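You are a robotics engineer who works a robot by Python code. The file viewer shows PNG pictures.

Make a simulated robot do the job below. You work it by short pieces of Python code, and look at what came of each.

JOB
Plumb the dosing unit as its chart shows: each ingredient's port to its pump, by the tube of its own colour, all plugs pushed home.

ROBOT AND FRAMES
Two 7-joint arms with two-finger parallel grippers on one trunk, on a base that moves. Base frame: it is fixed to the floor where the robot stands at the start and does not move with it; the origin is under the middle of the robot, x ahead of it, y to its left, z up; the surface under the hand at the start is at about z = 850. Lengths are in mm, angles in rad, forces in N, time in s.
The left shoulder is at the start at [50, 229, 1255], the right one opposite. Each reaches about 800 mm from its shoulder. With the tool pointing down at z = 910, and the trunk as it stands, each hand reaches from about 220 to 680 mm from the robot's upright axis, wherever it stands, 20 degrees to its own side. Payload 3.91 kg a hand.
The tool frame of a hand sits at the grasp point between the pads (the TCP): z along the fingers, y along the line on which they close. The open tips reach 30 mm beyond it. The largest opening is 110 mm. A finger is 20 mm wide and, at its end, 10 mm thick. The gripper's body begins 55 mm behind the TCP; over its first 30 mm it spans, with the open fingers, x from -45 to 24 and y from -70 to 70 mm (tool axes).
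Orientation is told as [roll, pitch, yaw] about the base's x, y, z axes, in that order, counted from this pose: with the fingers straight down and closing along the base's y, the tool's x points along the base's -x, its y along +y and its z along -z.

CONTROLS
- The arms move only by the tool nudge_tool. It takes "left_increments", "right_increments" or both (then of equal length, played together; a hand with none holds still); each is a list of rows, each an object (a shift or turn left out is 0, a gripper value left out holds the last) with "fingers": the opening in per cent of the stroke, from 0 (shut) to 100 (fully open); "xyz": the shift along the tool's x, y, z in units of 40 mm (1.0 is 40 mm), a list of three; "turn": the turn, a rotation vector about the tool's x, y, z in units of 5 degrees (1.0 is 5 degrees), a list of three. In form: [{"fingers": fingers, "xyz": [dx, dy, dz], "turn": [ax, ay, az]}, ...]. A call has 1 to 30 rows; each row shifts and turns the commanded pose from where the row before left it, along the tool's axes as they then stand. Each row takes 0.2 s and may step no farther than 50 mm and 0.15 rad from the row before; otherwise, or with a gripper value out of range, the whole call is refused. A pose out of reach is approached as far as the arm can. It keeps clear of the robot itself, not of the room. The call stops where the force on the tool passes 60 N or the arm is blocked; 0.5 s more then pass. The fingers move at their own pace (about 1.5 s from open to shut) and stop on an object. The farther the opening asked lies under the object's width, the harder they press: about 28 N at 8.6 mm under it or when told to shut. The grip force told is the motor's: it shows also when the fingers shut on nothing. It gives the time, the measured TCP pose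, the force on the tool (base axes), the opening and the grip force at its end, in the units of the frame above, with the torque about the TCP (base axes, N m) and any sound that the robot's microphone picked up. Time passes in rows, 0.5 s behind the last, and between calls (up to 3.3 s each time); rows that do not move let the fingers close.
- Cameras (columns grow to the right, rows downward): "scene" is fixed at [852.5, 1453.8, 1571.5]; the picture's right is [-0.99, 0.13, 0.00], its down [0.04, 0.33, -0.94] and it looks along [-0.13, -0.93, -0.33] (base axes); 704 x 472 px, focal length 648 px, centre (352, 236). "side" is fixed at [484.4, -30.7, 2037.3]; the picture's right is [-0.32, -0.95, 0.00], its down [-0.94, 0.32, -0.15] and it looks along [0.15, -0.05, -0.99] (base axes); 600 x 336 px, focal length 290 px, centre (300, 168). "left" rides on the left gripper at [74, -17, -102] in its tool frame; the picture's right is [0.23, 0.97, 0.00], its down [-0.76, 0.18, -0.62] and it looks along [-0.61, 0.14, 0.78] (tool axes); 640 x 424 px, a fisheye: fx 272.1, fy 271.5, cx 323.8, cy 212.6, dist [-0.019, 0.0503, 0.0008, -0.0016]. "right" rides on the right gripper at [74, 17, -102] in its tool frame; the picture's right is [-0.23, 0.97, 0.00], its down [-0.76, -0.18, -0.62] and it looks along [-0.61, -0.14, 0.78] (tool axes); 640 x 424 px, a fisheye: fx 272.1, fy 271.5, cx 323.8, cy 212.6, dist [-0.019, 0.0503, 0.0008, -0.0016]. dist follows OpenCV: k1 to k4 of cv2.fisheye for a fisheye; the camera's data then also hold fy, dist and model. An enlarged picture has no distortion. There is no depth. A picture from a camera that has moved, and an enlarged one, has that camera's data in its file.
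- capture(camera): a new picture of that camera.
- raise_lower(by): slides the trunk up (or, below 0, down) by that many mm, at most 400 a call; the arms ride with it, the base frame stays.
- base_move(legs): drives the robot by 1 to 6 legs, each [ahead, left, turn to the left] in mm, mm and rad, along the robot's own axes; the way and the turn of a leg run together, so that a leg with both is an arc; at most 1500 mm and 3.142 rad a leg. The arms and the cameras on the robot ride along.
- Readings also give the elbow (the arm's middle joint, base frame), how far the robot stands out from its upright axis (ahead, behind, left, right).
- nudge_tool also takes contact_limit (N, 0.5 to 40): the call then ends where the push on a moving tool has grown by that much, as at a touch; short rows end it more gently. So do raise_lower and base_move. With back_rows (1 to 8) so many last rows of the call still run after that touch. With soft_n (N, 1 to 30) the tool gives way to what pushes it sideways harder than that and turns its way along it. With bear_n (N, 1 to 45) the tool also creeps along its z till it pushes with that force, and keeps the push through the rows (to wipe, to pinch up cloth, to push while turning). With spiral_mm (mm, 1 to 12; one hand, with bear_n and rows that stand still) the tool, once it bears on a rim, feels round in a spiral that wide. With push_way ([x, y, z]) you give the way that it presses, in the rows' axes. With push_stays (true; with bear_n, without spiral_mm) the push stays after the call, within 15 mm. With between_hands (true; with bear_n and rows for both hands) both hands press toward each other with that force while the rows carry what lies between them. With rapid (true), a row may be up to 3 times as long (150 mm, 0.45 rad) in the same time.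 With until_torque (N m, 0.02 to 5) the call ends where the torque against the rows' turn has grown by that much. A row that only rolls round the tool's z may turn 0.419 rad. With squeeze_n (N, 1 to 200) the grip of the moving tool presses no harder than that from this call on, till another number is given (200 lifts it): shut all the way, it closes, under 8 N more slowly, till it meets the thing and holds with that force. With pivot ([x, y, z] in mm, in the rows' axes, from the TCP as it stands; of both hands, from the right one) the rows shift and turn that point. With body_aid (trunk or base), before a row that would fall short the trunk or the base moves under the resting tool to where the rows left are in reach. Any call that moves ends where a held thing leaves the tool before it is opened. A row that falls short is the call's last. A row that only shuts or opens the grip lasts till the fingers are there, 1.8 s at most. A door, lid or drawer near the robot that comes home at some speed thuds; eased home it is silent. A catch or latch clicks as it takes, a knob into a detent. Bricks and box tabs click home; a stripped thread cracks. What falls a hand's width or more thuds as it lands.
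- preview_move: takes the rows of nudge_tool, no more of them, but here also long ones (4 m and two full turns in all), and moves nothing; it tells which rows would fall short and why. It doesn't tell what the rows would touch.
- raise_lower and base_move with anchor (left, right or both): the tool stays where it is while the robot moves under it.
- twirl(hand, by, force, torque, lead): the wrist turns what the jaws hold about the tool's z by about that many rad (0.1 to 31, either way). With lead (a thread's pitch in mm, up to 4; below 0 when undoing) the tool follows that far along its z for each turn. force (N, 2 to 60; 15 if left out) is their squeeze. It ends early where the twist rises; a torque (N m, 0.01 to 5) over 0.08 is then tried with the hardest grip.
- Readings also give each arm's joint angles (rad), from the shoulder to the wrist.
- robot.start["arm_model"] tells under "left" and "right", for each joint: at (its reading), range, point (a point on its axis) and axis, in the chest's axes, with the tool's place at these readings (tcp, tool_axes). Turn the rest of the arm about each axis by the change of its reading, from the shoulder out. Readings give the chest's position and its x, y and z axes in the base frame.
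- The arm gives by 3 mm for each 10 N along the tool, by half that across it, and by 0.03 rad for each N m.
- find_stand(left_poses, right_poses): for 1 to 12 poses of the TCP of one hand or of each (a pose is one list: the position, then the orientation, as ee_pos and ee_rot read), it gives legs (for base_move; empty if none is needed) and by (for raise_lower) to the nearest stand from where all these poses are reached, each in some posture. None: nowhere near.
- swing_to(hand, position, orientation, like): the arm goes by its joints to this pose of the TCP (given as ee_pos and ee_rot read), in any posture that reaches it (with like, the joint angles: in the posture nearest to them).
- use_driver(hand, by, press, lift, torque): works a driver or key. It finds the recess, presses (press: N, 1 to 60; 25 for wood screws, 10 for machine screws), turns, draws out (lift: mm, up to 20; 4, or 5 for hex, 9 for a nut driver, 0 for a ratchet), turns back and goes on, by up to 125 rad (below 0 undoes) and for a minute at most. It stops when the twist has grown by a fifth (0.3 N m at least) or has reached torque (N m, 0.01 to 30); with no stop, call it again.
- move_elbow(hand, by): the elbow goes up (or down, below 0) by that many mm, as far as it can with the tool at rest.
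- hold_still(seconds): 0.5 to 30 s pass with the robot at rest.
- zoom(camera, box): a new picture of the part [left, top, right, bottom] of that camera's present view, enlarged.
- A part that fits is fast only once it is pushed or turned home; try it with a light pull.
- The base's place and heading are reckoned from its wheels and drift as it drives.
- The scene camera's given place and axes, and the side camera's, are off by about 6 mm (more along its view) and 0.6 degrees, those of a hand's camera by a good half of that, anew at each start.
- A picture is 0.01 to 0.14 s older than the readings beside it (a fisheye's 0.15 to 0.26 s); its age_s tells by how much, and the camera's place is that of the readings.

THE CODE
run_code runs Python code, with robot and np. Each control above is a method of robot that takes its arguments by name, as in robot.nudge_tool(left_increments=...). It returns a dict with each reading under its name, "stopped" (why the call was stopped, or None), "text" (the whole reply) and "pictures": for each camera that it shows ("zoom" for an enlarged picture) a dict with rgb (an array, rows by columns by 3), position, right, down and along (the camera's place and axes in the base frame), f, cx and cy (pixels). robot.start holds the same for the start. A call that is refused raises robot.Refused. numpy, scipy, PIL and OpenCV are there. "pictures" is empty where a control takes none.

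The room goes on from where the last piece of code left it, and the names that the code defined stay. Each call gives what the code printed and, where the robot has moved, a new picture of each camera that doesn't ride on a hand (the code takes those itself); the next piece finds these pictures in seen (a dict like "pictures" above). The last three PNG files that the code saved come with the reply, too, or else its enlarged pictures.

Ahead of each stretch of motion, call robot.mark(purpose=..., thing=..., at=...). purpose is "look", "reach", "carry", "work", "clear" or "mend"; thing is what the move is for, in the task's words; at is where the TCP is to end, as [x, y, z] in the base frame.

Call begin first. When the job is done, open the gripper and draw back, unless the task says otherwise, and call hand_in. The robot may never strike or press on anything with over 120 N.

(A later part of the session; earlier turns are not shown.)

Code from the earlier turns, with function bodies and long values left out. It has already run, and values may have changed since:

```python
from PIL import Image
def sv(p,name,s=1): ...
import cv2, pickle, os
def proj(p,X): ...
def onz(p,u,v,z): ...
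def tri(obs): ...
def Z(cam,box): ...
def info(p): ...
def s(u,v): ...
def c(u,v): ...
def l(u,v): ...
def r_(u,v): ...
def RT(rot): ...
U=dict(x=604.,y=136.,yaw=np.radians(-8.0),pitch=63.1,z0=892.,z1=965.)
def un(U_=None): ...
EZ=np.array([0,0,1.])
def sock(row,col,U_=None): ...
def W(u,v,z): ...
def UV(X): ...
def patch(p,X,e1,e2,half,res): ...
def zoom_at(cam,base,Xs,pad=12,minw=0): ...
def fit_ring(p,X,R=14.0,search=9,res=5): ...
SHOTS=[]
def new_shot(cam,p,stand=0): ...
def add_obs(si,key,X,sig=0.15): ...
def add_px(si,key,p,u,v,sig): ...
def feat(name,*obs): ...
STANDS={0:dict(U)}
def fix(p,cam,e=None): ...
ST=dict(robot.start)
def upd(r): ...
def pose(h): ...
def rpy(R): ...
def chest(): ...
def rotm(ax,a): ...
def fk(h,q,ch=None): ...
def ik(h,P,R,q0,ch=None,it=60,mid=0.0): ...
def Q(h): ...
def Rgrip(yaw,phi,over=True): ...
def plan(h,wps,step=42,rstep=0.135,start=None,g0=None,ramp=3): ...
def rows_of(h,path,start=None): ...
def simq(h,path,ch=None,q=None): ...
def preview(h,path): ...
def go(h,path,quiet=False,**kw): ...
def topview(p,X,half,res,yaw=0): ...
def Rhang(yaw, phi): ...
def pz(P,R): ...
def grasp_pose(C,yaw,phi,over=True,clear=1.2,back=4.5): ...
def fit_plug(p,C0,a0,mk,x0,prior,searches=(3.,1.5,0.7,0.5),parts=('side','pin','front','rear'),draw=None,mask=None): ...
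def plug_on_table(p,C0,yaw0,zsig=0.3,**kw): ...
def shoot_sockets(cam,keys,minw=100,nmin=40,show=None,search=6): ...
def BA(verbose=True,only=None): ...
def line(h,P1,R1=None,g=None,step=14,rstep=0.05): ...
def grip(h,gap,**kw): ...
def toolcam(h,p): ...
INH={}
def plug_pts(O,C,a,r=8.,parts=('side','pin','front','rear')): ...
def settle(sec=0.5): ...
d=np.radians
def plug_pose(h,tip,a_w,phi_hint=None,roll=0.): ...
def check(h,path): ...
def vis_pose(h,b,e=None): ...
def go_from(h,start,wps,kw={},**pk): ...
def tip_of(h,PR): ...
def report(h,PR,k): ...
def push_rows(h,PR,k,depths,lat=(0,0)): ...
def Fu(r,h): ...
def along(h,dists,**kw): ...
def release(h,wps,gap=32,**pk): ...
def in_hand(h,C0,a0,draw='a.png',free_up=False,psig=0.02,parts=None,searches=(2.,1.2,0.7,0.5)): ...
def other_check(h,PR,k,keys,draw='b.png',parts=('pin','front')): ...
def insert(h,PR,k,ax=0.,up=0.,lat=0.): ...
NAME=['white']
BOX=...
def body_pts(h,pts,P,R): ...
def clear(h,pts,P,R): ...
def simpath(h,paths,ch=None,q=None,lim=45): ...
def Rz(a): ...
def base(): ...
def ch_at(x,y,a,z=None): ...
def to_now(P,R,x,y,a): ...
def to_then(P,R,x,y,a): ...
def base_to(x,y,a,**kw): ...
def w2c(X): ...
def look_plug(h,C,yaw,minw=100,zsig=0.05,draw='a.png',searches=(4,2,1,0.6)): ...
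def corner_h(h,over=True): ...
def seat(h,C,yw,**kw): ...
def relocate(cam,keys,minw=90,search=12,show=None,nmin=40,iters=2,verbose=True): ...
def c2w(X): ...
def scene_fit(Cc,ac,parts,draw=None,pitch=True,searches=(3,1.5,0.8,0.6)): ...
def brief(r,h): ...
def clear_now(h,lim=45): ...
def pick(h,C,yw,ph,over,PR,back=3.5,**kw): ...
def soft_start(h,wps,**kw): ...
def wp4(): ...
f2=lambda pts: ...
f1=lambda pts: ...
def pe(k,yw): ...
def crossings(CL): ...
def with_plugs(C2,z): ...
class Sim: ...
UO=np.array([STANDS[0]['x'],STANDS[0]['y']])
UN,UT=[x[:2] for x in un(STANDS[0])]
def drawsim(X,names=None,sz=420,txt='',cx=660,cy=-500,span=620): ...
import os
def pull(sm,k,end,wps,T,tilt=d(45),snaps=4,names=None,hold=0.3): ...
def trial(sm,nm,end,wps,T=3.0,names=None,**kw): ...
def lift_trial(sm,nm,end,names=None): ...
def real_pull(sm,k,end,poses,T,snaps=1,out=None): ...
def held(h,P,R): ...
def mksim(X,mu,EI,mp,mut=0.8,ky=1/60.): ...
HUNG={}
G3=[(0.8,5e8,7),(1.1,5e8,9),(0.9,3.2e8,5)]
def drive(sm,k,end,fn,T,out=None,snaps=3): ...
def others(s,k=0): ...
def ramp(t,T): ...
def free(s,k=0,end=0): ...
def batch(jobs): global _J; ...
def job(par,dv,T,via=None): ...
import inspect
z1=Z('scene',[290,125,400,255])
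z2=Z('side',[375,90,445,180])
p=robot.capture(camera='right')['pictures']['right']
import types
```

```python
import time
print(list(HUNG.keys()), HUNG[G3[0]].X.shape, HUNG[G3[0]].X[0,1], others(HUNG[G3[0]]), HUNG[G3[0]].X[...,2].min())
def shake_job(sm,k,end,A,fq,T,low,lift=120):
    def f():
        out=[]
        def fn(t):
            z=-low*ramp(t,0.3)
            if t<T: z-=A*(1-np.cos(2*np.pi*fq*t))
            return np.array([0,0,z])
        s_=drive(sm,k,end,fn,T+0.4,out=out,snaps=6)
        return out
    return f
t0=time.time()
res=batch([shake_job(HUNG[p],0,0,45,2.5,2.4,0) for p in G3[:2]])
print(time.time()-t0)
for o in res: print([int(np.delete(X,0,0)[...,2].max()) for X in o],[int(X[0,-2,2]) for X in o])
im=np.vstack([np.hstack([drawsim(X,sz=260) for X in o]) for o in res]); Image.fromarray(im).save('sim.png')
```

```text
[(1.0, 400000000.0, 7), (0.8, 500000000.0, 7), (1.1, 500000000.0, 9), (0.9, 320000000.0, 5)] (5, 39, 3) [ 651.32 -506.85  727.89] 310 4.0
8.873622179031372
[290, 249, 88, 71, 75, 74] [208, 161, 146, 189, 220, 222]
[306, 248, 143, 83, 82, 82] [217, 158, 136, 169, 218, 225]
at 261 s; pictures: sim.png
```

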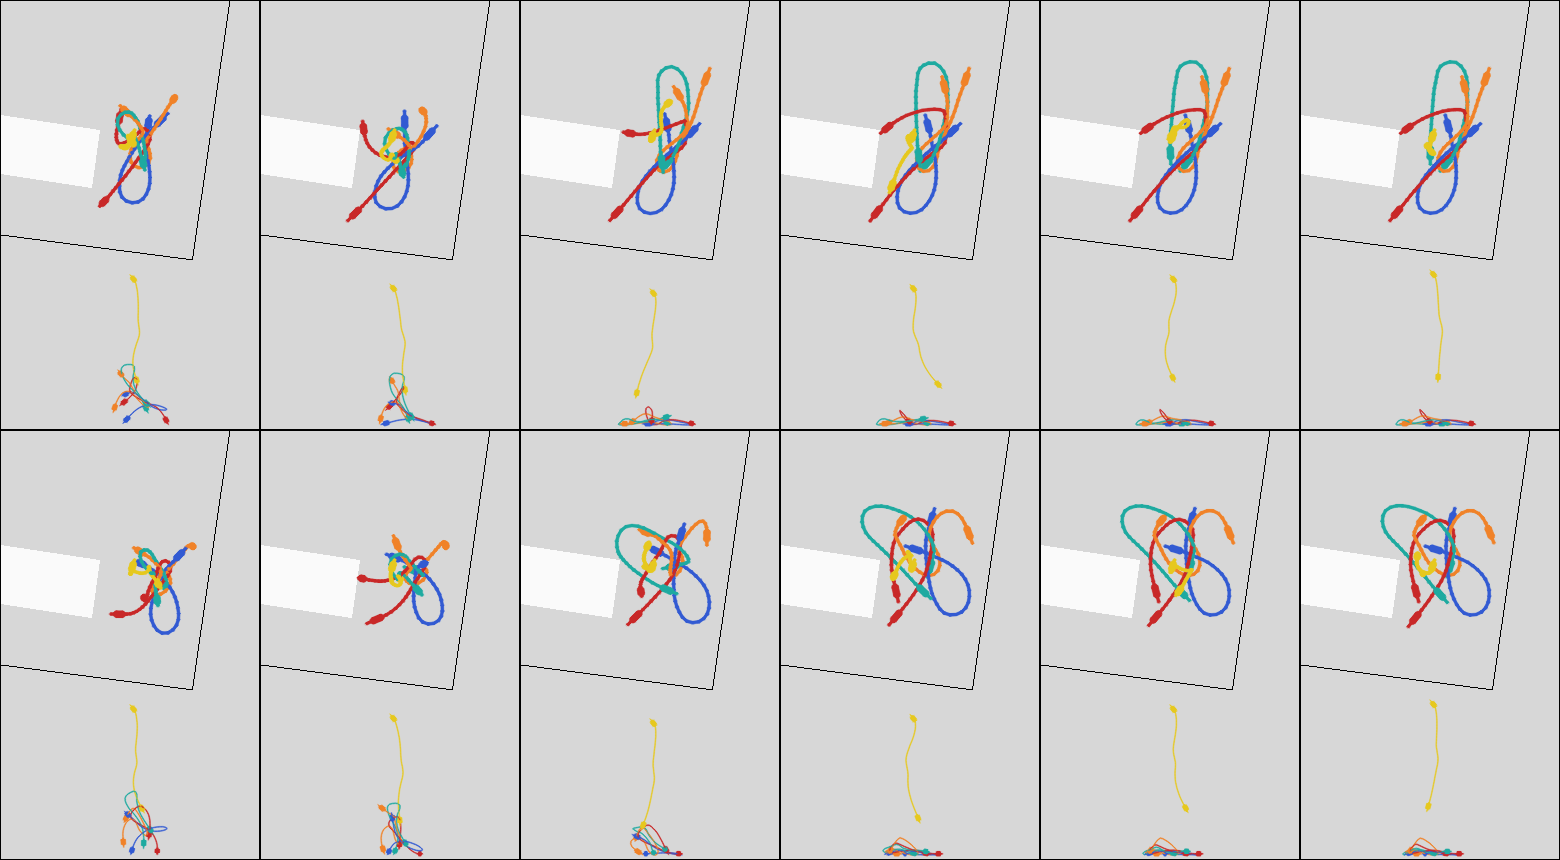

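```python
GP=list(HUNG.keys())
def uvs(X): return (X[...,:2]-UO)@UN,(X[...,:2]-UO)@UT
def summ(o,k=0):
    X=o[-1]; ot=np.delete(X,k,0); u,v=uvs(ot); tf=[int(np.delete(Y,k,0)[...,2].max()<130) for Y in o]
    return ''.join(map(str,tf))+' top%d u%d..%d v%d..%d'%(ot[...,2].max(),u.min(),u.max(),v.min(),v.max())
t0=time.time(); RS={}
for A,fq in [(30,2.5),(37,2.5),(45,2.5),(55,2.5),(55,1/0.6)]:
    res=batch([shake_job(HUNG[p],0,0,A,fq,2.4,0) for p in GP]); RS[A,fq]=res
    print(A,round(fq,2),[summ(o) for o in res],int(time.time()-t0))
print(UV(np.r_[HUNG[GP[0]].X[0,1,:2],900]))
```

```text
30 2.5 ['000111 top79 u-41..260 v-799..-539', '000000 top281 u-23..249 v-709..-548', '000000 top276 u-41..186 v-743..-558', '000011 top103 u37..391 v-744..-482'] 18
37 2.5 ['001111 top71 u-81..271 v-778..-535', '000000 top278 u-49..221 v-739..-554', '000111 top94 u-28..278 v-775..-564', '000011 top100 u50..407 v-751..-531'] 36
45 2.5 ['000111 top76 u-12..324 v-800..-585', '001111 top74 u-78..317 v-742..-555', '000111 top82 u-15..280 v-775..-497', '000000 top225 u54..327 v-742..-541'] 55
55 2.5 ['001111 top76 u-17..327 v-755..-526', '001111 top48 u-34..292 v-825..-472', '000110 top130 u-4..331 v-736..-537', '000111 top65 u52..365 v-758..-494'] 76
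55 1.67 ['000111 top95 u10..339 v-782..-495', '000000 top266 u-100..191 v-792..-555', '000000 top267 u-60..211 v-721..-568', '000000 top282 u-40..228 v-763..-558'] 97
[ 143.33 -629.89  900.  ]
at 261 s; pictures: none, as the robot has not moved
```

```python
from scipy.signal import lfilter
def rowpath(rows,taus,dt=4e-4,tail=0.7):
    P=np.vstack([[0,0,0],np.cumsum(rows,0)]); t=np.arange(0,0.2*len(rows)+tail,dt)
    Y=np.stack([np.interp(t,0.2*np.arange(len(P)),P[:,i]) for i in range(3)],1)
    for tau in taus: a=dt/tau; Y=lfilter([a],[1,a-1],Y,axis=0)
    return t,Y
def rows_job(sm,k,end,rows,taus,snaps=6):
    def f():
        t,Y=rowpath(rows,taus); out=[]
        drive(sm,k,end,lambda tt:Y[min(len(Y)-1,int(tt/4e-4))],t[-1],out=out,snaps=snaps); return out
    return f
sh=np.r_[UN*30+UT*30,0]
pre=[sh/6]*6
t0=time.time()
for taus in [(0.02,0.02),(0.05,0.05),(0.1,0.1)]:
    rows=pre+[[0,0,-135],[0,0,135]]*6
    t,Y=rowpath(np.array(rows,float),taus); k=(t>2.4)&(t<3.2)
    res=batch([rows_job(HUNG[p],0,0,np.array(rows,float),taus) for p in GP]); RS[taus]=res
    print(taus,'pp',int(np.ptp(Y[k,2])),[summ(o) for o in res],int(time.time()-t0))
```

```text
(0.02, 0.02) pp 106 ['011111 top64 u5..386 v-730..-449', '000111 top54 u-18..380 v-728..-435', '000111 top105 u20..423 v-790..-468', '000111 top94 u13..321 v-750..-451'] 35
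(0.05, 0.05) pp 67 ['000111 top93 u7..379 v-752..-564', '000000 top270 u16..281 v-759..-556', '000000 top271 u11..283 v-731..-560', '000011 top109 u-8..374 v-788..-518'] 62
(0.1, 0.1) pp 31 ['001111 top79 u30..381 v-760..-545', '000000 top276 u-19..294 v-680..-497', '000000 top286 u2..263 v-745..-557', '000000 top298 u-20..243 v-679..-542'] 89
at 261 s; pictures: none, as the robot has not moved
```

```python
P,R=pose('right'); vt=(W(0,1,0)-W(0,0,0))
pre=[(P+vt*30*(i+1)/5,R,None) for i in range(5)]
P1=pre[-1][0]
path=pre+[(P1-EZ*135,R,None),(P1,R,None)]*5
print(check('right',pre+[(P1-EZ*135,R,None),(P1,R,None)]))
print(ST['right_elbow'] if 'right_elbow' in ST else list(ST.keys()))
```

```text
preview 7 rows: every row is in reach
True
[219.0, -506.4, 1423.3]
at 261 s; pictures: scene, side
```

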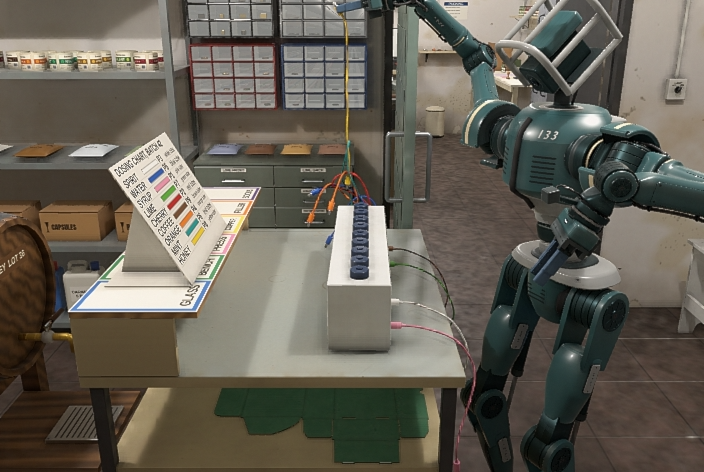

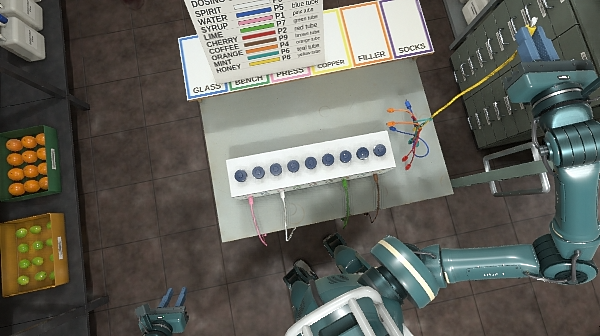

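```python
simpath('right',[('dn',pre+[(P1-EZ*z_,R,None) for z_ in (45,90,135)])],lim=120)
robot.mark(purpose='work',thing='shake the yellow tube free of the heap',at=[float(v) for v in P1])
r=upd(robot.nudge_tool(right_increments=rows_of('right',path),rapid=True)); brief(r,'right')
r=settle(0.8); brief(r,'right')
z1=Z('scene',[280,115,410,275]); sv(z1,'z1.png',1.3)
z2=Z('side',[350,70,460,190]); sv(z2,'z2.png',1.6)
```

```text
dn 8 maxerr 0.0 end q [ 1.25  2.06 -0.5   2.09 -1.99  1.17  0.83] margin [1.72 0.34 2.06 0.42 0.87 0.75 2.17] end elbow [ 239. -554. 1314.] 
    near: {}
 t 265.5 stop None pos [626.4, -471.8, 1580.1] rot [-0.026, 1.364, 2.833] F [-0.1, -0.3, -0.6] gap 14.4 
  q [0.675, 2.265, 0.056, 1.649, -1.639, 1.122, 0.648] elbow [239.3, -511.8, 1420.9] chest z 1254.8
 t 266.4 stop None pos [626.8, -473.0, 1580.3] rot [-0.031, 1.365, 2.829] F [0.1, 1.0, -1.2] gap 14.4 
  q [0.679, 2.264, 0.052, 1.653, -1.641, 1.121, 0.649] elbow [242.2, -514.2, 1420.9] chest z 1254.9
at 267 s; pictures: scene, side, z1.png, z2.png
```

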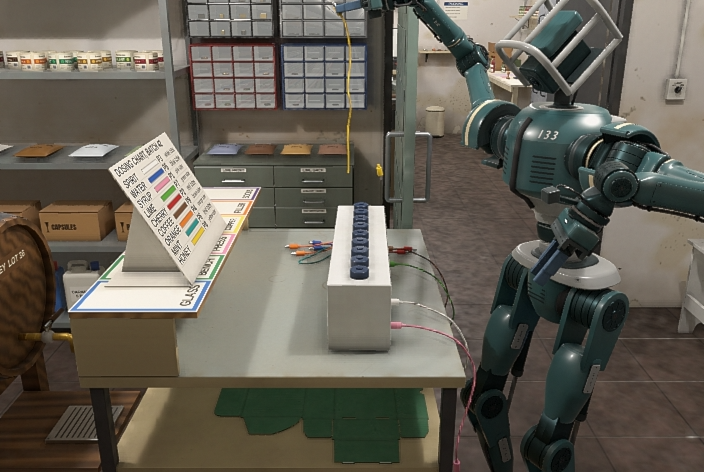

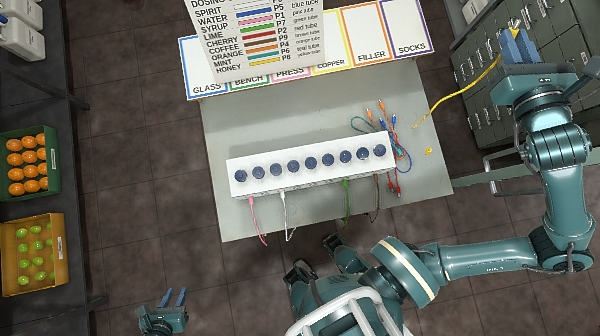

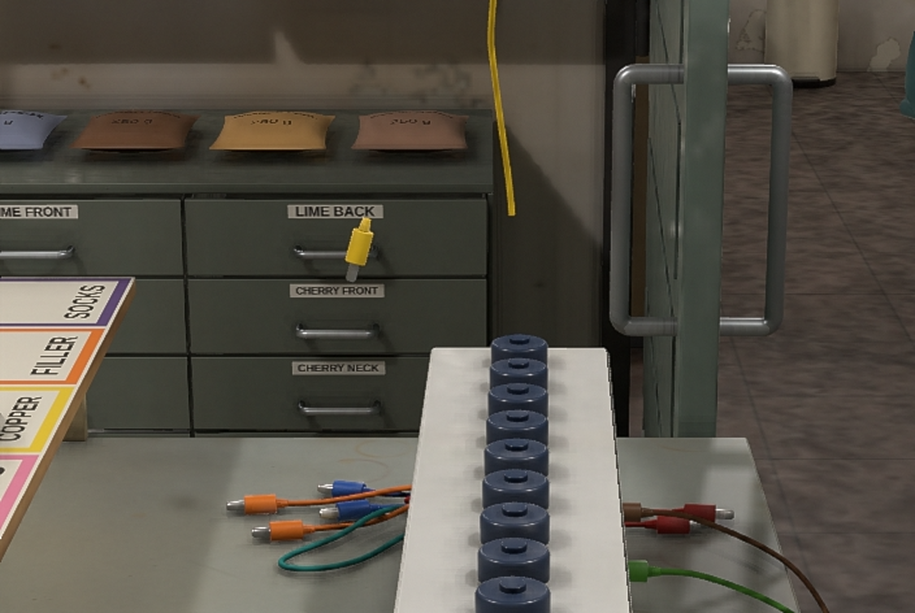

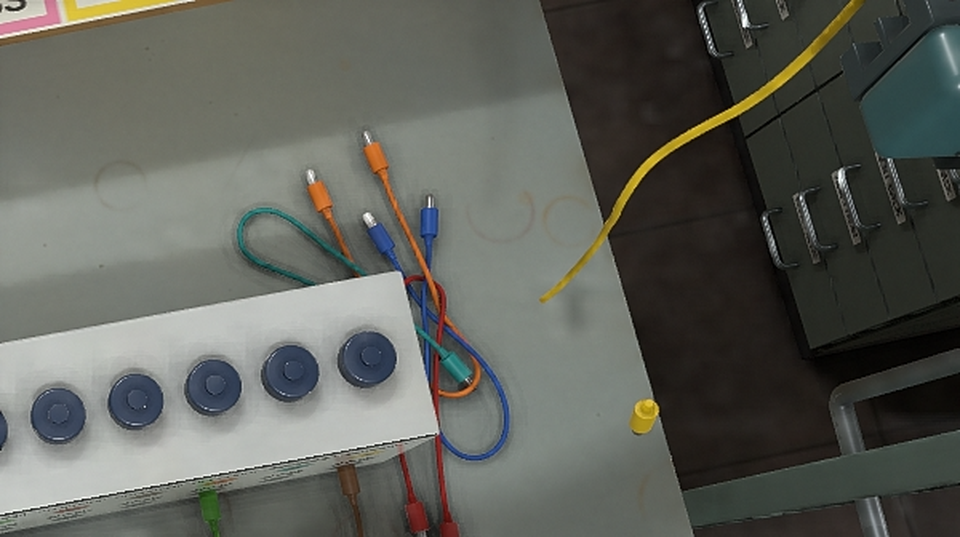

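```python
r=settle(2.0); brief(r,'right')
z1=Z('scene',[280,115,410,275]); sv(z1,'z1.png',1.3)
z2=Z('side',[350,70,460,210]); sv(z2,'z2.png',1.6)
print(z1.get('age_s'),z2.get('age_s'))
```

```text
t 272.3 stop None pos [626.7, -473.0, 1580.3] rot [-0.03, 1.364, 2.827] F [0.8, 0.2, -0.9] gap 14.4 
  q [0.679, 2.264, 0.052, 1.651, -1.641, 1.121, 0.649] elbow [242.2, -514.2, 1420.9] chest z 1254.9
0.103 0.102
at 273 s; pictures: scene, side, z1.png, z2.png
```

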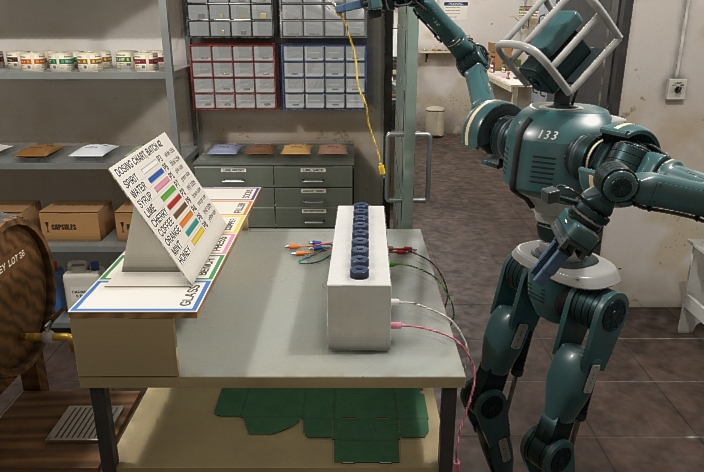

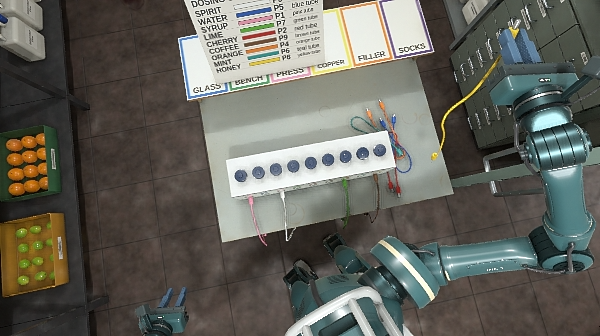

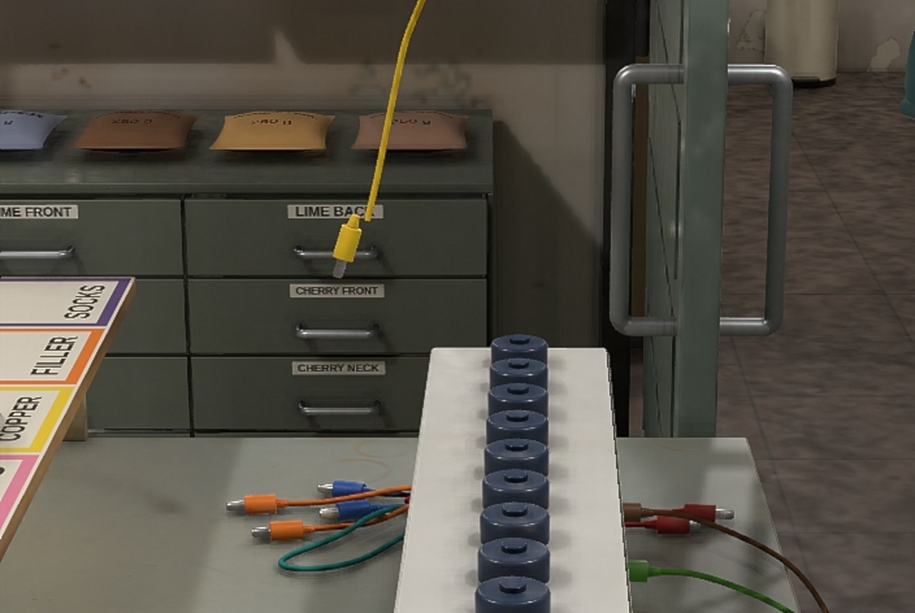

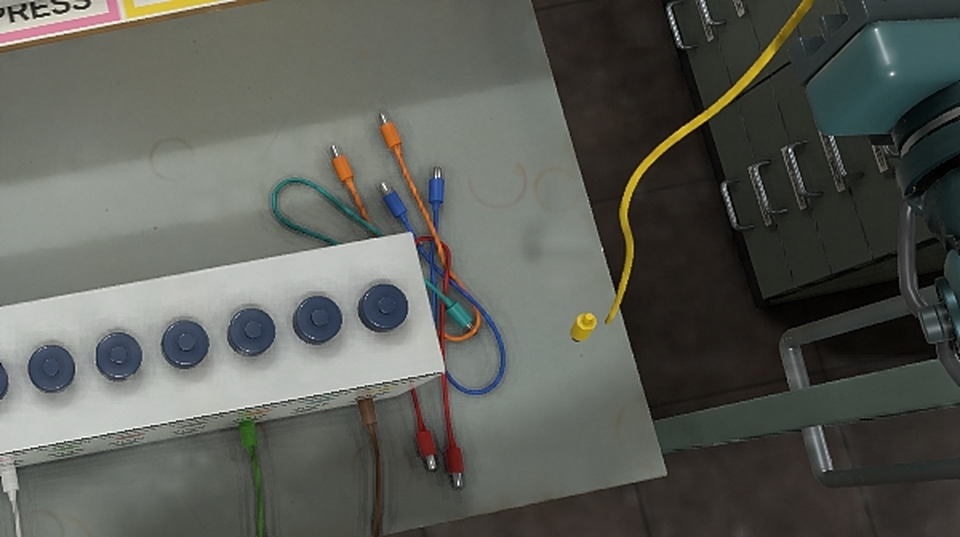

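```python
def yellow_px(p,box):
    im=p['rgb'].astype(float); r_,g_,b_=im[...,0],im[...,1],im[...,2]
    m=((r_>130)&(g_>0.68*r_)&(b_<0.35*r_)).astype(np.uint8); mm=np.zeros_like(m); mm[box[1]:box[3],box[0]:box[2]]=1; m*=mm
    dt_=cv2.distanceTransform(m,cv2.DIST_L2,3); dt_=cv2.GaussianBlur(dt_,(0,0),1.2); v,u=np.unravel_index(dt_.argmax(),dt_.shape); return u,v,dt_.max()
SW=[]
for i in range(16):
    r=robot.capture(camera='side'); p=r['pictures']['side']; u,v,q=yellow_px(p,(370,95,470,190))
    X=onz(fix(p,'side'),u,v,1095) if 1 else None
    SW.append((r.get('time_s'),p.get('age_s'),u,v,q,X)); print(SW[-1])
print(r['text'][:300])
```

```text
(None, 0.1, np.int64(397), np.int64(123), np.float32(0.6046619), array([ 658.63, -436.21, 1095.  ]))
(None, 0.103, np.int64(402), np.int64(129), np.float32(0.68508923), array([ 633.65, -444.35, 1095.  ]))
(None, 0.13, np.int64(405), np.int64(132), np.float32(0.6217318), array([ 620.68, -449.99, 1095.  ]))
(None, 0.113, np.int64(411), np.int64(138), np.float32(0.5311954), array([ 594.86, -461.22, 1095.  ]))
(None, 0.106, np.int64(416), np.int64(144), np.float32(0.47964627), array([ 570.3 , -469.21, 1095.  ]))
(None, 0.099, np.int64(422), np.int64(148), np.float32(0.615169), array([ 551.14, -482.92, 1095.  ]))
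(None, 0.125, np.int64(425), np.int64(149), np.float32(0.5431629), array([ 544.74, -491.06, 1095.  ]))
(None, 0.118, np.int64(429), np.int64(150), np.float32(0.61619204), array([ 537.27, -502.35, 1095.  ]))
(None, 0.101, np.int64(430), np.int64(149), np.float32(0.5431629), array([ 539.34, -506.82, 1095.  ]))
(None, 0.104, np.int64(429), np.int64(146), np.float32(0.51684344), array([ 549.89, -507.64, 1095.  ]))
(None, 0.097, np.int64(427), np.int64(141), np.float32(0.37307388), array([ 567.91, -507.96, 1095.  ]))
(None, 0.114, np.int64(425), np.int64(138), np.float32(0.5461591), array([ 579.64, -505.61, 1095.  ]))
(None, 0.127, np.int64(419), np.int64(133), np.float32(0.6186229), array([ 602.19, -493.21, 1095.  ]))
(None, 0.11, np.int64(413), np.int64(128), np.float32(0.3787393), array([ 624.86, -480.74, 1095.  ]))
(None, 0.103, np.int64(408), np.int64(122), np.float32(0.46104768), array([ 649.82, -472.72, 1095.  ]))
(None, 0.106, np.int64(403), np.int64(118), np.float32(0.4531217), array([ 668.38, -461.99, 1095.  ]))
taken
at 277 s; pictures: none, as the robot has not moved
```

```python
print(UV(base()[0]),U,STANDS.keys())
```

```text
[-436.48 -253.58    0.  ] {'x': np.float64(601.2629582665695), 'y': np.float64(137.19980151557593), 'yaw': np.float64(-0.14618063381501145), 'pitch': np.float64(63.15101558880404), 'z0': np.float64(891.8694920604905), 'z1': np.float64(965.0370588754785)} dict_keys([0, 1, 2, 3, 4, 5, 6])
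at 277 s; pictures: none, as the robot has not moved
```

```python
h='right'; print(INH[h]); Cs,as_=INH[h]
in_hand(h,Cs,as_,draw='a.png')
def stand(u,v,rel):
    X=W(u,v,0); return float(X[0]),float(X[1]),float(U['yaw']+rel)
def descent_wps(h,key,ph,uo=-125,ztop=1560,dv=0):
    n,t=un(); v=UV(sock(*key))[1]; Pe,Re=plug_pose(h,sock(*key)-40*n+4*EZ,n); yw=U['yaw']
    return [(W(uo,v+dv,ztop),Rgrip(yw,70*d)),(W(uo,v,1250),Rgrip(yw,max(ph,32*d))),(W(uo,v,1020),Re),(Pe,Re)]
def try_stand(h,st,wps,lim=45,prev=True):
    P,R=pose(h); s0=to_then(P,R,*st); path=plan(h,wps,start=s0)
    simpath(h,[(str(np.round(st,2)),path)],ch_at(*st),lim=lim)
    if prev: return check(h,[to_now(p,r,*st)+(g,) for p,r,g in path])
for u,v,rel in [(-436,-254,-0.4),(-500,-254,-0.15),(-540,-254,0),(-450,-330,-0.2)]:
    st=stand(u,v,rel); s0=to_then(*pose(h),*st); print(u,v,rel,'hand then',UV(s0[0]).round(),'left',UV(to_then(*pose('left'),*st)[0]).round())
    try_stand(h,st,descent_wps(h,(0,8),27*d))
print(BOX)
```

```text
(array([-2.04, -0.02, 25.09]), array([0.89, 0.  , 0.45]))
in hand [-1.96 -0.04 25.13] [ 0.89 -0.01  0.45] d(ax,lat,down) [ 0.09 -0.02  0.  ] pitch,yaw deg [ 0.   -0.39] inl 26 / 62
-436 -254 -0.4 hand then [-365. -901. 1580.] left [  44.  -82. 1132.]
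Traceback (most recent call last):
  File "code90", line 15, in <module>
    try_stand(h,st,descent_wps(h,(0,8),27*d))
                                       ~~^~
TypeError: unsupported operand type(s) for *: 'int' and 'numpy.ufunc'
at 281 s; pictures: a.png
```

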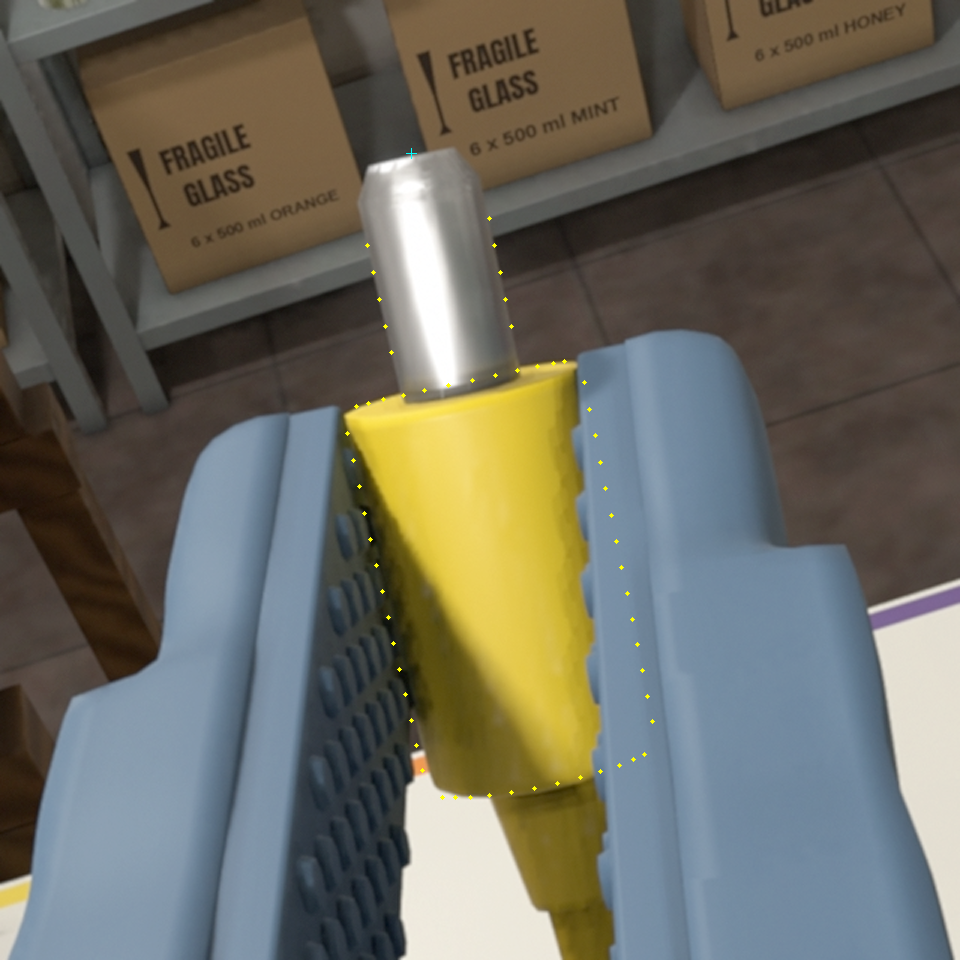

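```python
def descent_wps(h,key,ph,uo=-125,ztop=1540,dv=0,dz=4):
    n,t=un(); v=UV(sock(*key))[1]; Pe,Re=plug_pose(h,sock(*key)-40*n+dz*EZ,n); yw=U['yaw']
    return [(W(uo,v+dv,ztop),Rgrip(yw,d(70))),(W(uo,v,1250),Rgrip(yw,max(ph,d(32)))),(W(uo,v,1020),Re),(Pe,Re)]
print(BOX)
for u,v,rel in [(-620,-350,0.5),(-600,-254,0.3),(-600,-300,0.25),(-570,-220,0.2)]:
    st=stand(u,v,rel); s0=to_then(*pose(h),*st); print(u,v,rel,'hand then',UV(s0[0]).round(),'left',UV(to_then(*pose('left'),*st)[0]).round())
    try_stand(h,st,descent_wps(h,(0,8),d(27)))
```

```text
{'unit': ((0, 138), (-551, 45), (850, 1011)), 'caps': ((45, 92), (-528, 23), (1011, 1034)), 'table': ((-153, 700), (-818, 147), (820, 850)), 'shelves': ((-135, 700), (-800, 130), (0, 820)), 'board': ((397, 700), (-820, 170), (960, 1000)), 'chart': ((440, 700), (-380, 110), (1000, 1350)), 'door': ((-128, -75), (-1700, -875), (0, 2100)), 'handle': ((-185, -15), (-975, -925), (900, 1175))}
-620 -350 0.5 hand then [ -69. -696. 1580.] left [-456.  133. 1132.]
[ -63.11 -118.76    0.35] 24 maxerr 0.1 end q [-1.12  2.37  0.31  2.03 -2.39  0.76  2.17] margin [0.03 0.19 1.74 0.14 0.48 0.48 0.83] end elbow [ 335. -442. 1336.] 
    near: {'finger-table': 37}
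preview 24 rows: every row is in reach
-600 -254 0.3 hand then [-129. -702. 1580.] left [-343.  187. 1132.]
[-29.34 -26.69   0.15] 24 maxerr 0.1 end q [-1.12  2.34  0.32  2.01 -2.44  0.67  1.99] margin [0.03 0.23 1.76 0.15 0.43 0.6  1.01] end elbow [ 293. -429. 1334.] 
    near: {'finger-table': 37}
preview 24 rows: every row is in reach
-600 -300 0.25 hand then [-152. -771. 1580.] left [-322.  128. 1132.]
[-36.04 -72.2    0.1 ] 26 maxerr 51.4 end q [-1.02  2.37  0.36  2.07 -2.3   0.64  1.88] margin [0.13 0.16 1.56 0.22 0.57 0.59 1.11] end elbow [ 261. -484. 1358.] 
    near: {'finger-table': 37}
preview 26 rows: right hand would fall short: row 26 (row 26: joint 1, 2 at its end (1 is at the shoulder); short by 11.0 mm and 0.0 rad; another posture of the arm reaches the last pose; with body_aid the robot looks for a place from which the rows are in reach)
-570 -220 0.2 hand then [-146. -713. 1580.] left [-271.  193. 1132.]
[5.3  2.57 0.05] 25 maxerr 0.1 end q [-1.12  2.37  0.31  2.04 -2.5   0.65  1.99] margin [0.03 0.2  1.75 0.12 0.37 0.63 1.01] end elbow [ 290. -424. 1336.] 
    near: {'finger-table': 37}
preview 25 rows: every row is in reach
at 285 s; pictures: scene, side
```

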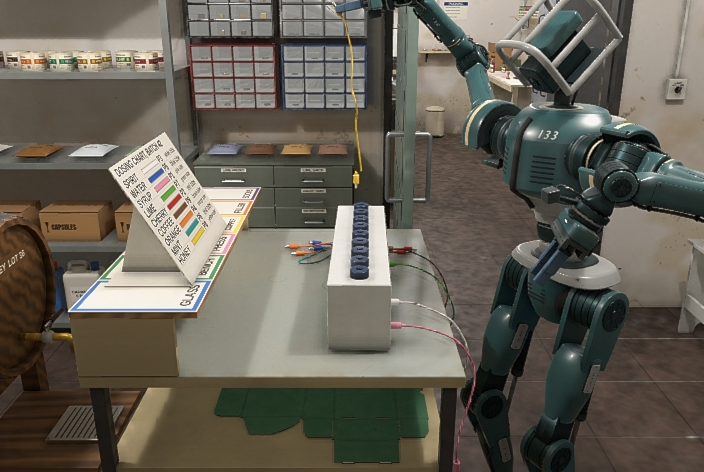

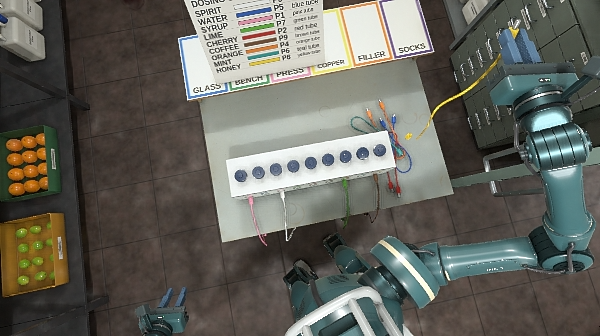

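```python
def quiet_check(h,path):
    k=int(np.ceil(len(path)/30)); pp=path[::-1][::k][::-1]
    tx=robot.preview_move(**{h+'_increments':rows_of(h,pp)})['text']; return 'every row is in reach' in tx,tx
def margin_stand(h,st,wps,key,extras=(0,15,30,50,80)):
    s0=to_then(*pose(h),*st); path=plan(h,wps,start=s0); n,t=un(); Pi,Ri=plug_pose(h,sock(*key)+n*17,n); best=None
    for ex in extras:
        pp=path+[(path[-1][0]-EZ*ex,path[-1][1],None),(Pi-EZ*ex,Ri,None)]
        ok,tx=quiet_check(h,[to_now(p,r,*st)+(g,) for p,r,g in pp])
        if not ok: return best,tx[:150]
        best=ex
    return best,''
for u,v,rel in [(-620,-350,0.5),(-600,-254,0.5),(-600,-254,0.3),(-570,-220,0.2),(-570,-150,0.3),(-540,-150,0.4),(-560,-100,0.3),(-480,-120,0.3)]:
    st=stand(u,v,rel); print(u,v,rel,margin_stand(h,st,descent_wps(h,(0,8),d(27)),(0,8)))
```

```text
-620 -350 0.5 (15, 'right hand would fall short: row 25, 26 (row 25: joint 1, 2 at its end (1 is at the shoulder); short by 5.0 mm and 0.0 rad; another posture of the arm')
-600 -254 0.5 (80, '')
-600 -254 0.3 (0, 'right hand would fall short: row 26 (row 26: joint 1, 2 at its end (1 is at the shoulder); short by 11.0 mm and 0.0 rad; another posture of the arm re')
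-570 -220 0.2 (0, 'right hand would fall short: row 27 (row 27: joint 1, 2 at its end (1 is at the shoulder); short by 20.0 mm and 0.0 rad; another posture of the arm re')
-570 -150 0.3 (80, '')
-540 -150 0.4 (None, 'right hand would fall short: row 15, 16, 17, 18, 19, 20 (row 15: joint 4 at its end (1 is at the shoulder); short by 41.0 mm and 0.017 rad; another po')
-560 -100 0.3 (80, '')
-480 -120 0.3 (None, 'right hand would fall short: row 14, 15, 16, 17, 18, 19, 20, 21, 22, 23, 24 (row 14: joint 4 at its end (1 is at the shoulder); short by 35.0 mm and 0')
at 290 s; pictures: scene, side
```

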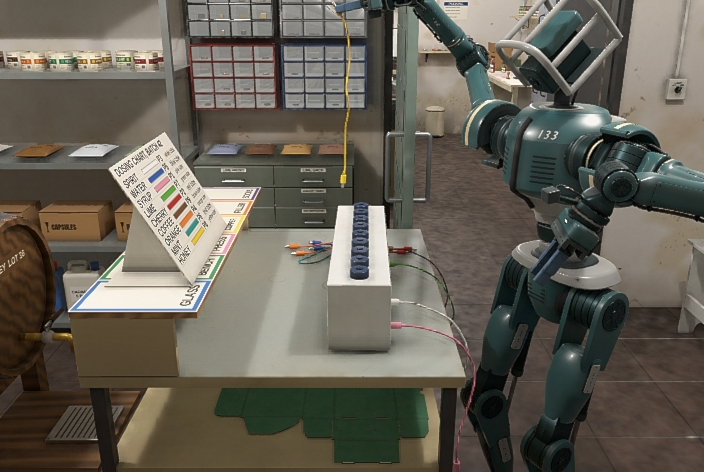

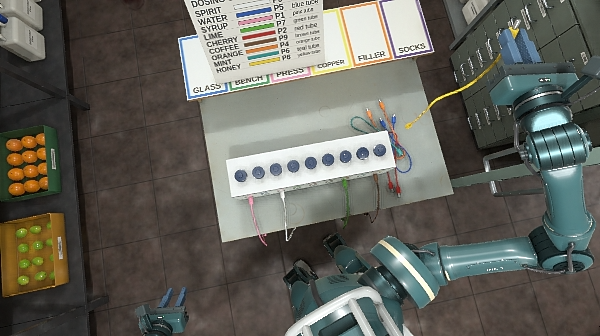

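```python
key=(0,8); NAME[0]='yellow'; st=stand(-618,-254,0.5); m=margin_stand(h,st,descent_wps(h,key,d(27),uo=-135),key); print(m)
assert m[0] and m[0]>=30
robot.mark(purpose='carry',thing='yellow tube to pump P8',at=[float(v) for v in descent_wps(h,key,d(27))[-1][0]])
r=base_to(*st)
path=plan(h,descent_wps(h,key,d(27),uo=-135),step=36,ramp=4)
if check(h,path):
    go(h,path); settle(); si,b=relocate(h,[(0,8),(1,8),(1,7),(1,9),(0,6),(1,6)],show='a.png'); PR=vis_pose(h,b,SHOTS[si]['e']); report(h,PR,key); sv(b,'b.png',1.5)
```

```text
(80, '')
base [-47.4, -23.8, 0.351] stop None t 295.4 stands out [409.0, 295.0, 600.0, 597.0] L [185.4, 431.8, 1130.7] R [449.1, -444.1, 1578.9]
  > stops so far: 1
preview 26 rows: every row is in reach
 t 301.0 stop None pos [459.4, -291.5, 919.9] rot [-0.003, 0.472, 2.989] F [-0.7, 0.8, -0.3] gap 14.4 
  q [0.276, 1.447, -0.812, 2.084, -2.464, 1.037, 1.393] elbow [212.3, -501.5, 1208.8] chest z 1256.9
  err [-0.69 -2.68  0.73] [ 2.2 -3.4  1.2]
right (0, 8) [-0.  0.] n72; (1, 7) [-0.1  0.1] n72; (0, 6) [-0.1  0.2] n72; (1, 6) [ 0.1 -0.1] n72
  U x,y,yaw 603.6 138.1 -0.1451 z0 891.9 e [ 0.05 -0.09  0.47  0.44  0.2  -0.  ]
tip-socket (in,left,up) [-43.58  -4.72   4.33] axis yaw,pitch deg [0.01 0.09]
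at 302 s; pictures: scene, side, a.png, b.png
```

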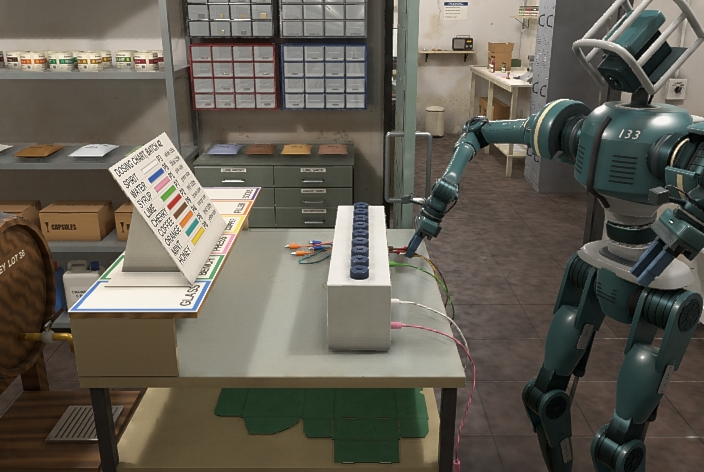

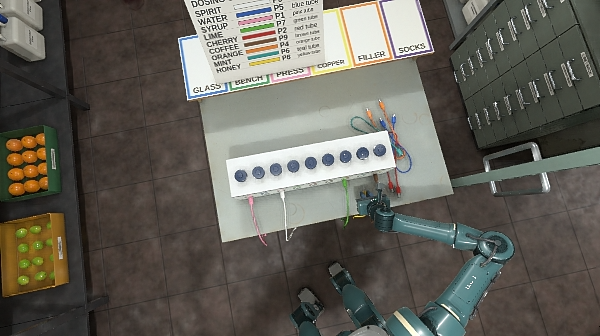

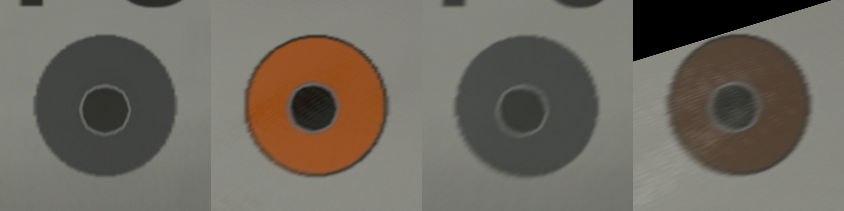

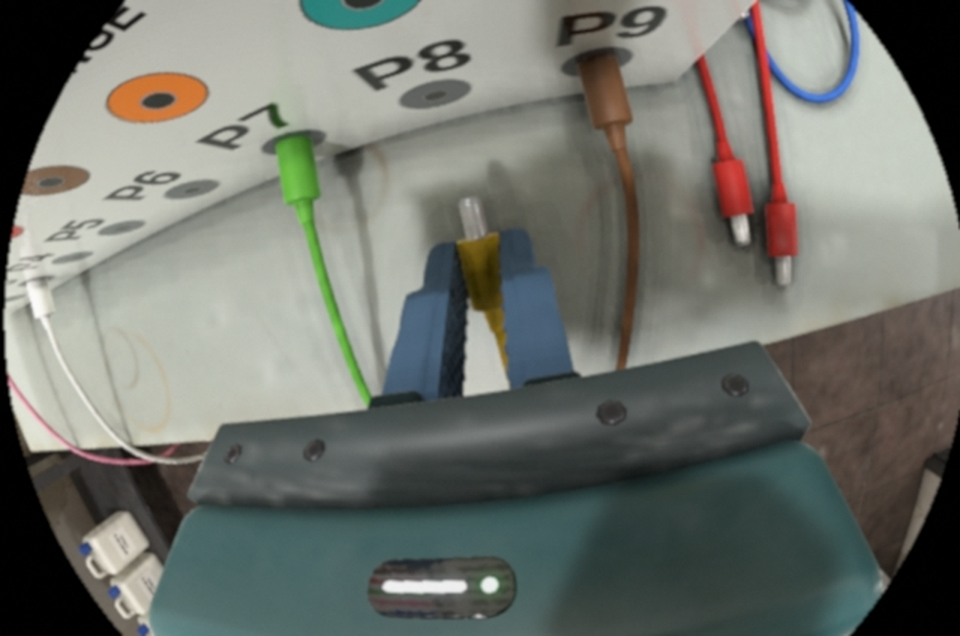

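```python
n,t=un(); Pe,Re=plug_pose(h,sock(*key)-7*n,n)
go_from(h,PR,[(Pe,Re)],step=14,ramp=2); settle()
si,b=relocate(h,[(0,8),(1,8),(1,7),(0,6),(1,6)]); PR=vis_pose(h,b,SHOTS[si]['e']); report(h,PR,key); report(h,pose(h),key); clear_now(h,30)
tp,aw=tip_of(h,PR)
x=scene_fit(tp-28*aw,aw,('pin',),draw='a.png',pitch=False)
z=zoom_at(h,fix(b,h),sock(*key)-10*n,minw=130); sv(z,'b.png',1.3)
```

```text
t 306.1 stop None pos [494.8, -290.7, 915.6] rot [-0.003, 0.472, 2.989] F [-0.9, 0.5, 0.1] gap 14.4 
  q [0.339, 1.353, -0.787, 1.95, -2.412, 1.058, 1.257] elbow [220.8, -491.5, 1185.0] chest z 1256.9
right (0, 8) [-0.   0.2] n72; (1, 8) [-0.  0.] n72; (1, 7) [0.  0.1] n71; (0, 6) [ 0.4 -0.2] n68; (1, 6) [ 0.4 -0. ] n36 REJ
  U x,y,yaw 603.8 138.2 -0.1454 z0 891.9 e [ 0.11  0.22 -0.78 -0.15 -0.41 -0.23]
tip-socket (in,left,up) [-7.67  0.52  0.43] axis yaw,pitch deg [0.03 0.16]
tip-socket (in,left,up) [-8.31  2.08  0.55] axis yaw,pitch deg [0.02 0.17]
  clearance {'finger-unit': 23, 'cam-unit': 27}
scene fit up,axial [-0.08 -0.02] pitch deg 0.0 6 10
at 307 s; pictures: scene, side, a.png, b.png
```

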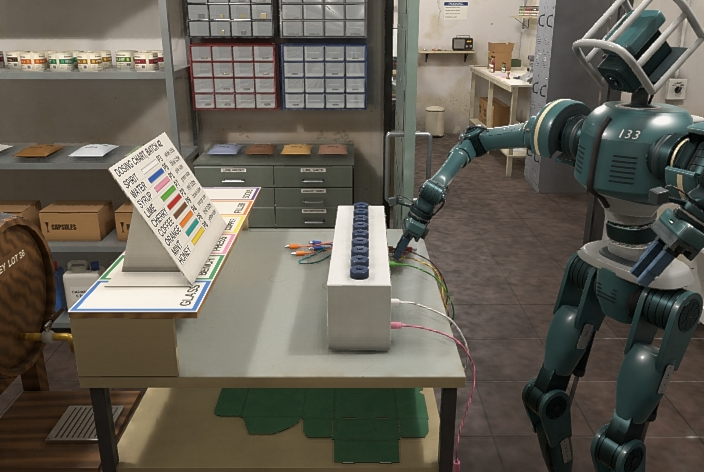

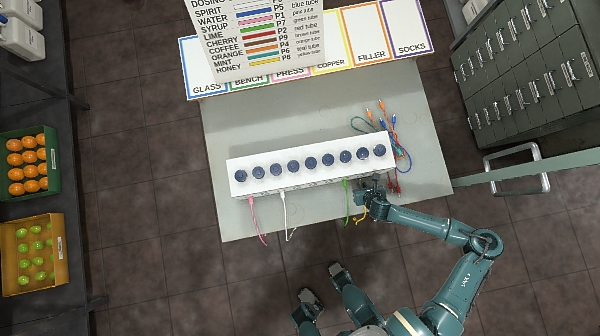

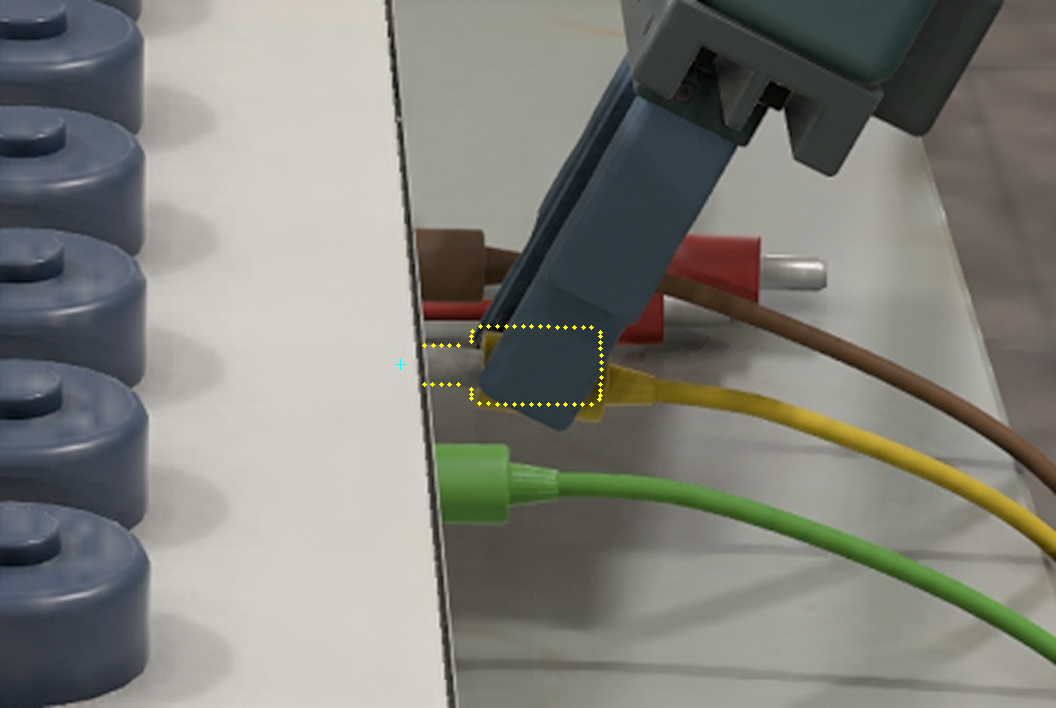

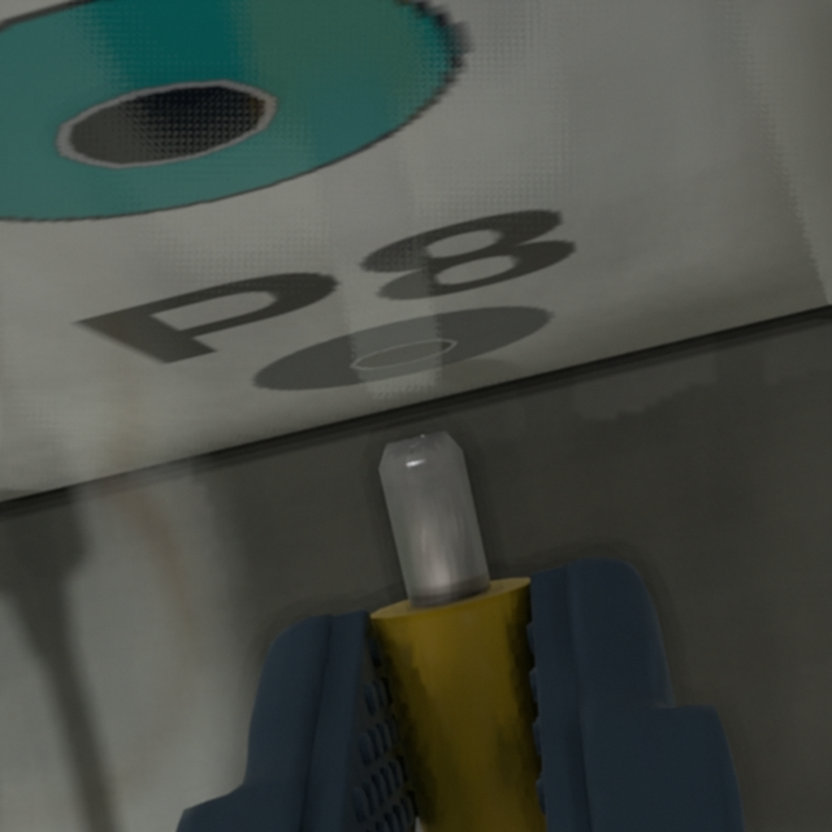

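```python
def repitch(h,PR,deg,up=0.,about=13.):
    """the held plug's nose is deg higher than INH says; its front face is up mm higher"""
    P,R=PR; C_,a_=INH[h]; aw=R@a_; Cw=P+R@C_; f_=Cw+about*aw+EZ*up; ax=np.cross(aw,EZ); ax/=np.linalg.norm(ax)
    a2=rotm(ax,d(deg))@aw; INH[h]=(R.T@(f_-about*a2-P),R.T@a2); print('INH',INH[h])
repitch(h,PR,4.5); report(h,PR,key)
ok=insert(h,PR,key); print(ok); clear_now(h,25)
z=Z('scene',[375,235,425,275]); sv(z,'a.png',1.3)
```

```text
INH (array([-2.38, -0.04, 26.06]), array([ 0.92, -0.01,  0.38]))
tip-socket (in,left,up) [-7.72  0.52  1.61] axis yaw,pitch deg [0.03 4.65]
feel: stop stopped in row 5 (right hand): the force on the tool changed by as much as was asked; the commanded pose now lies on the row's line, as far along as the tool got F [-0.56 -1.7   0.5 ]
tip-socket (in,left,up) [ 6.26  0.45 -0.1 ] axis yaw,pitch deg [-0.14 -0.54]
False
  clearance {'finger-unit': 8, 'cam-unit': 19, 'cam-caps': 23}
at 309 s; pictures: scene, side, a.png
```

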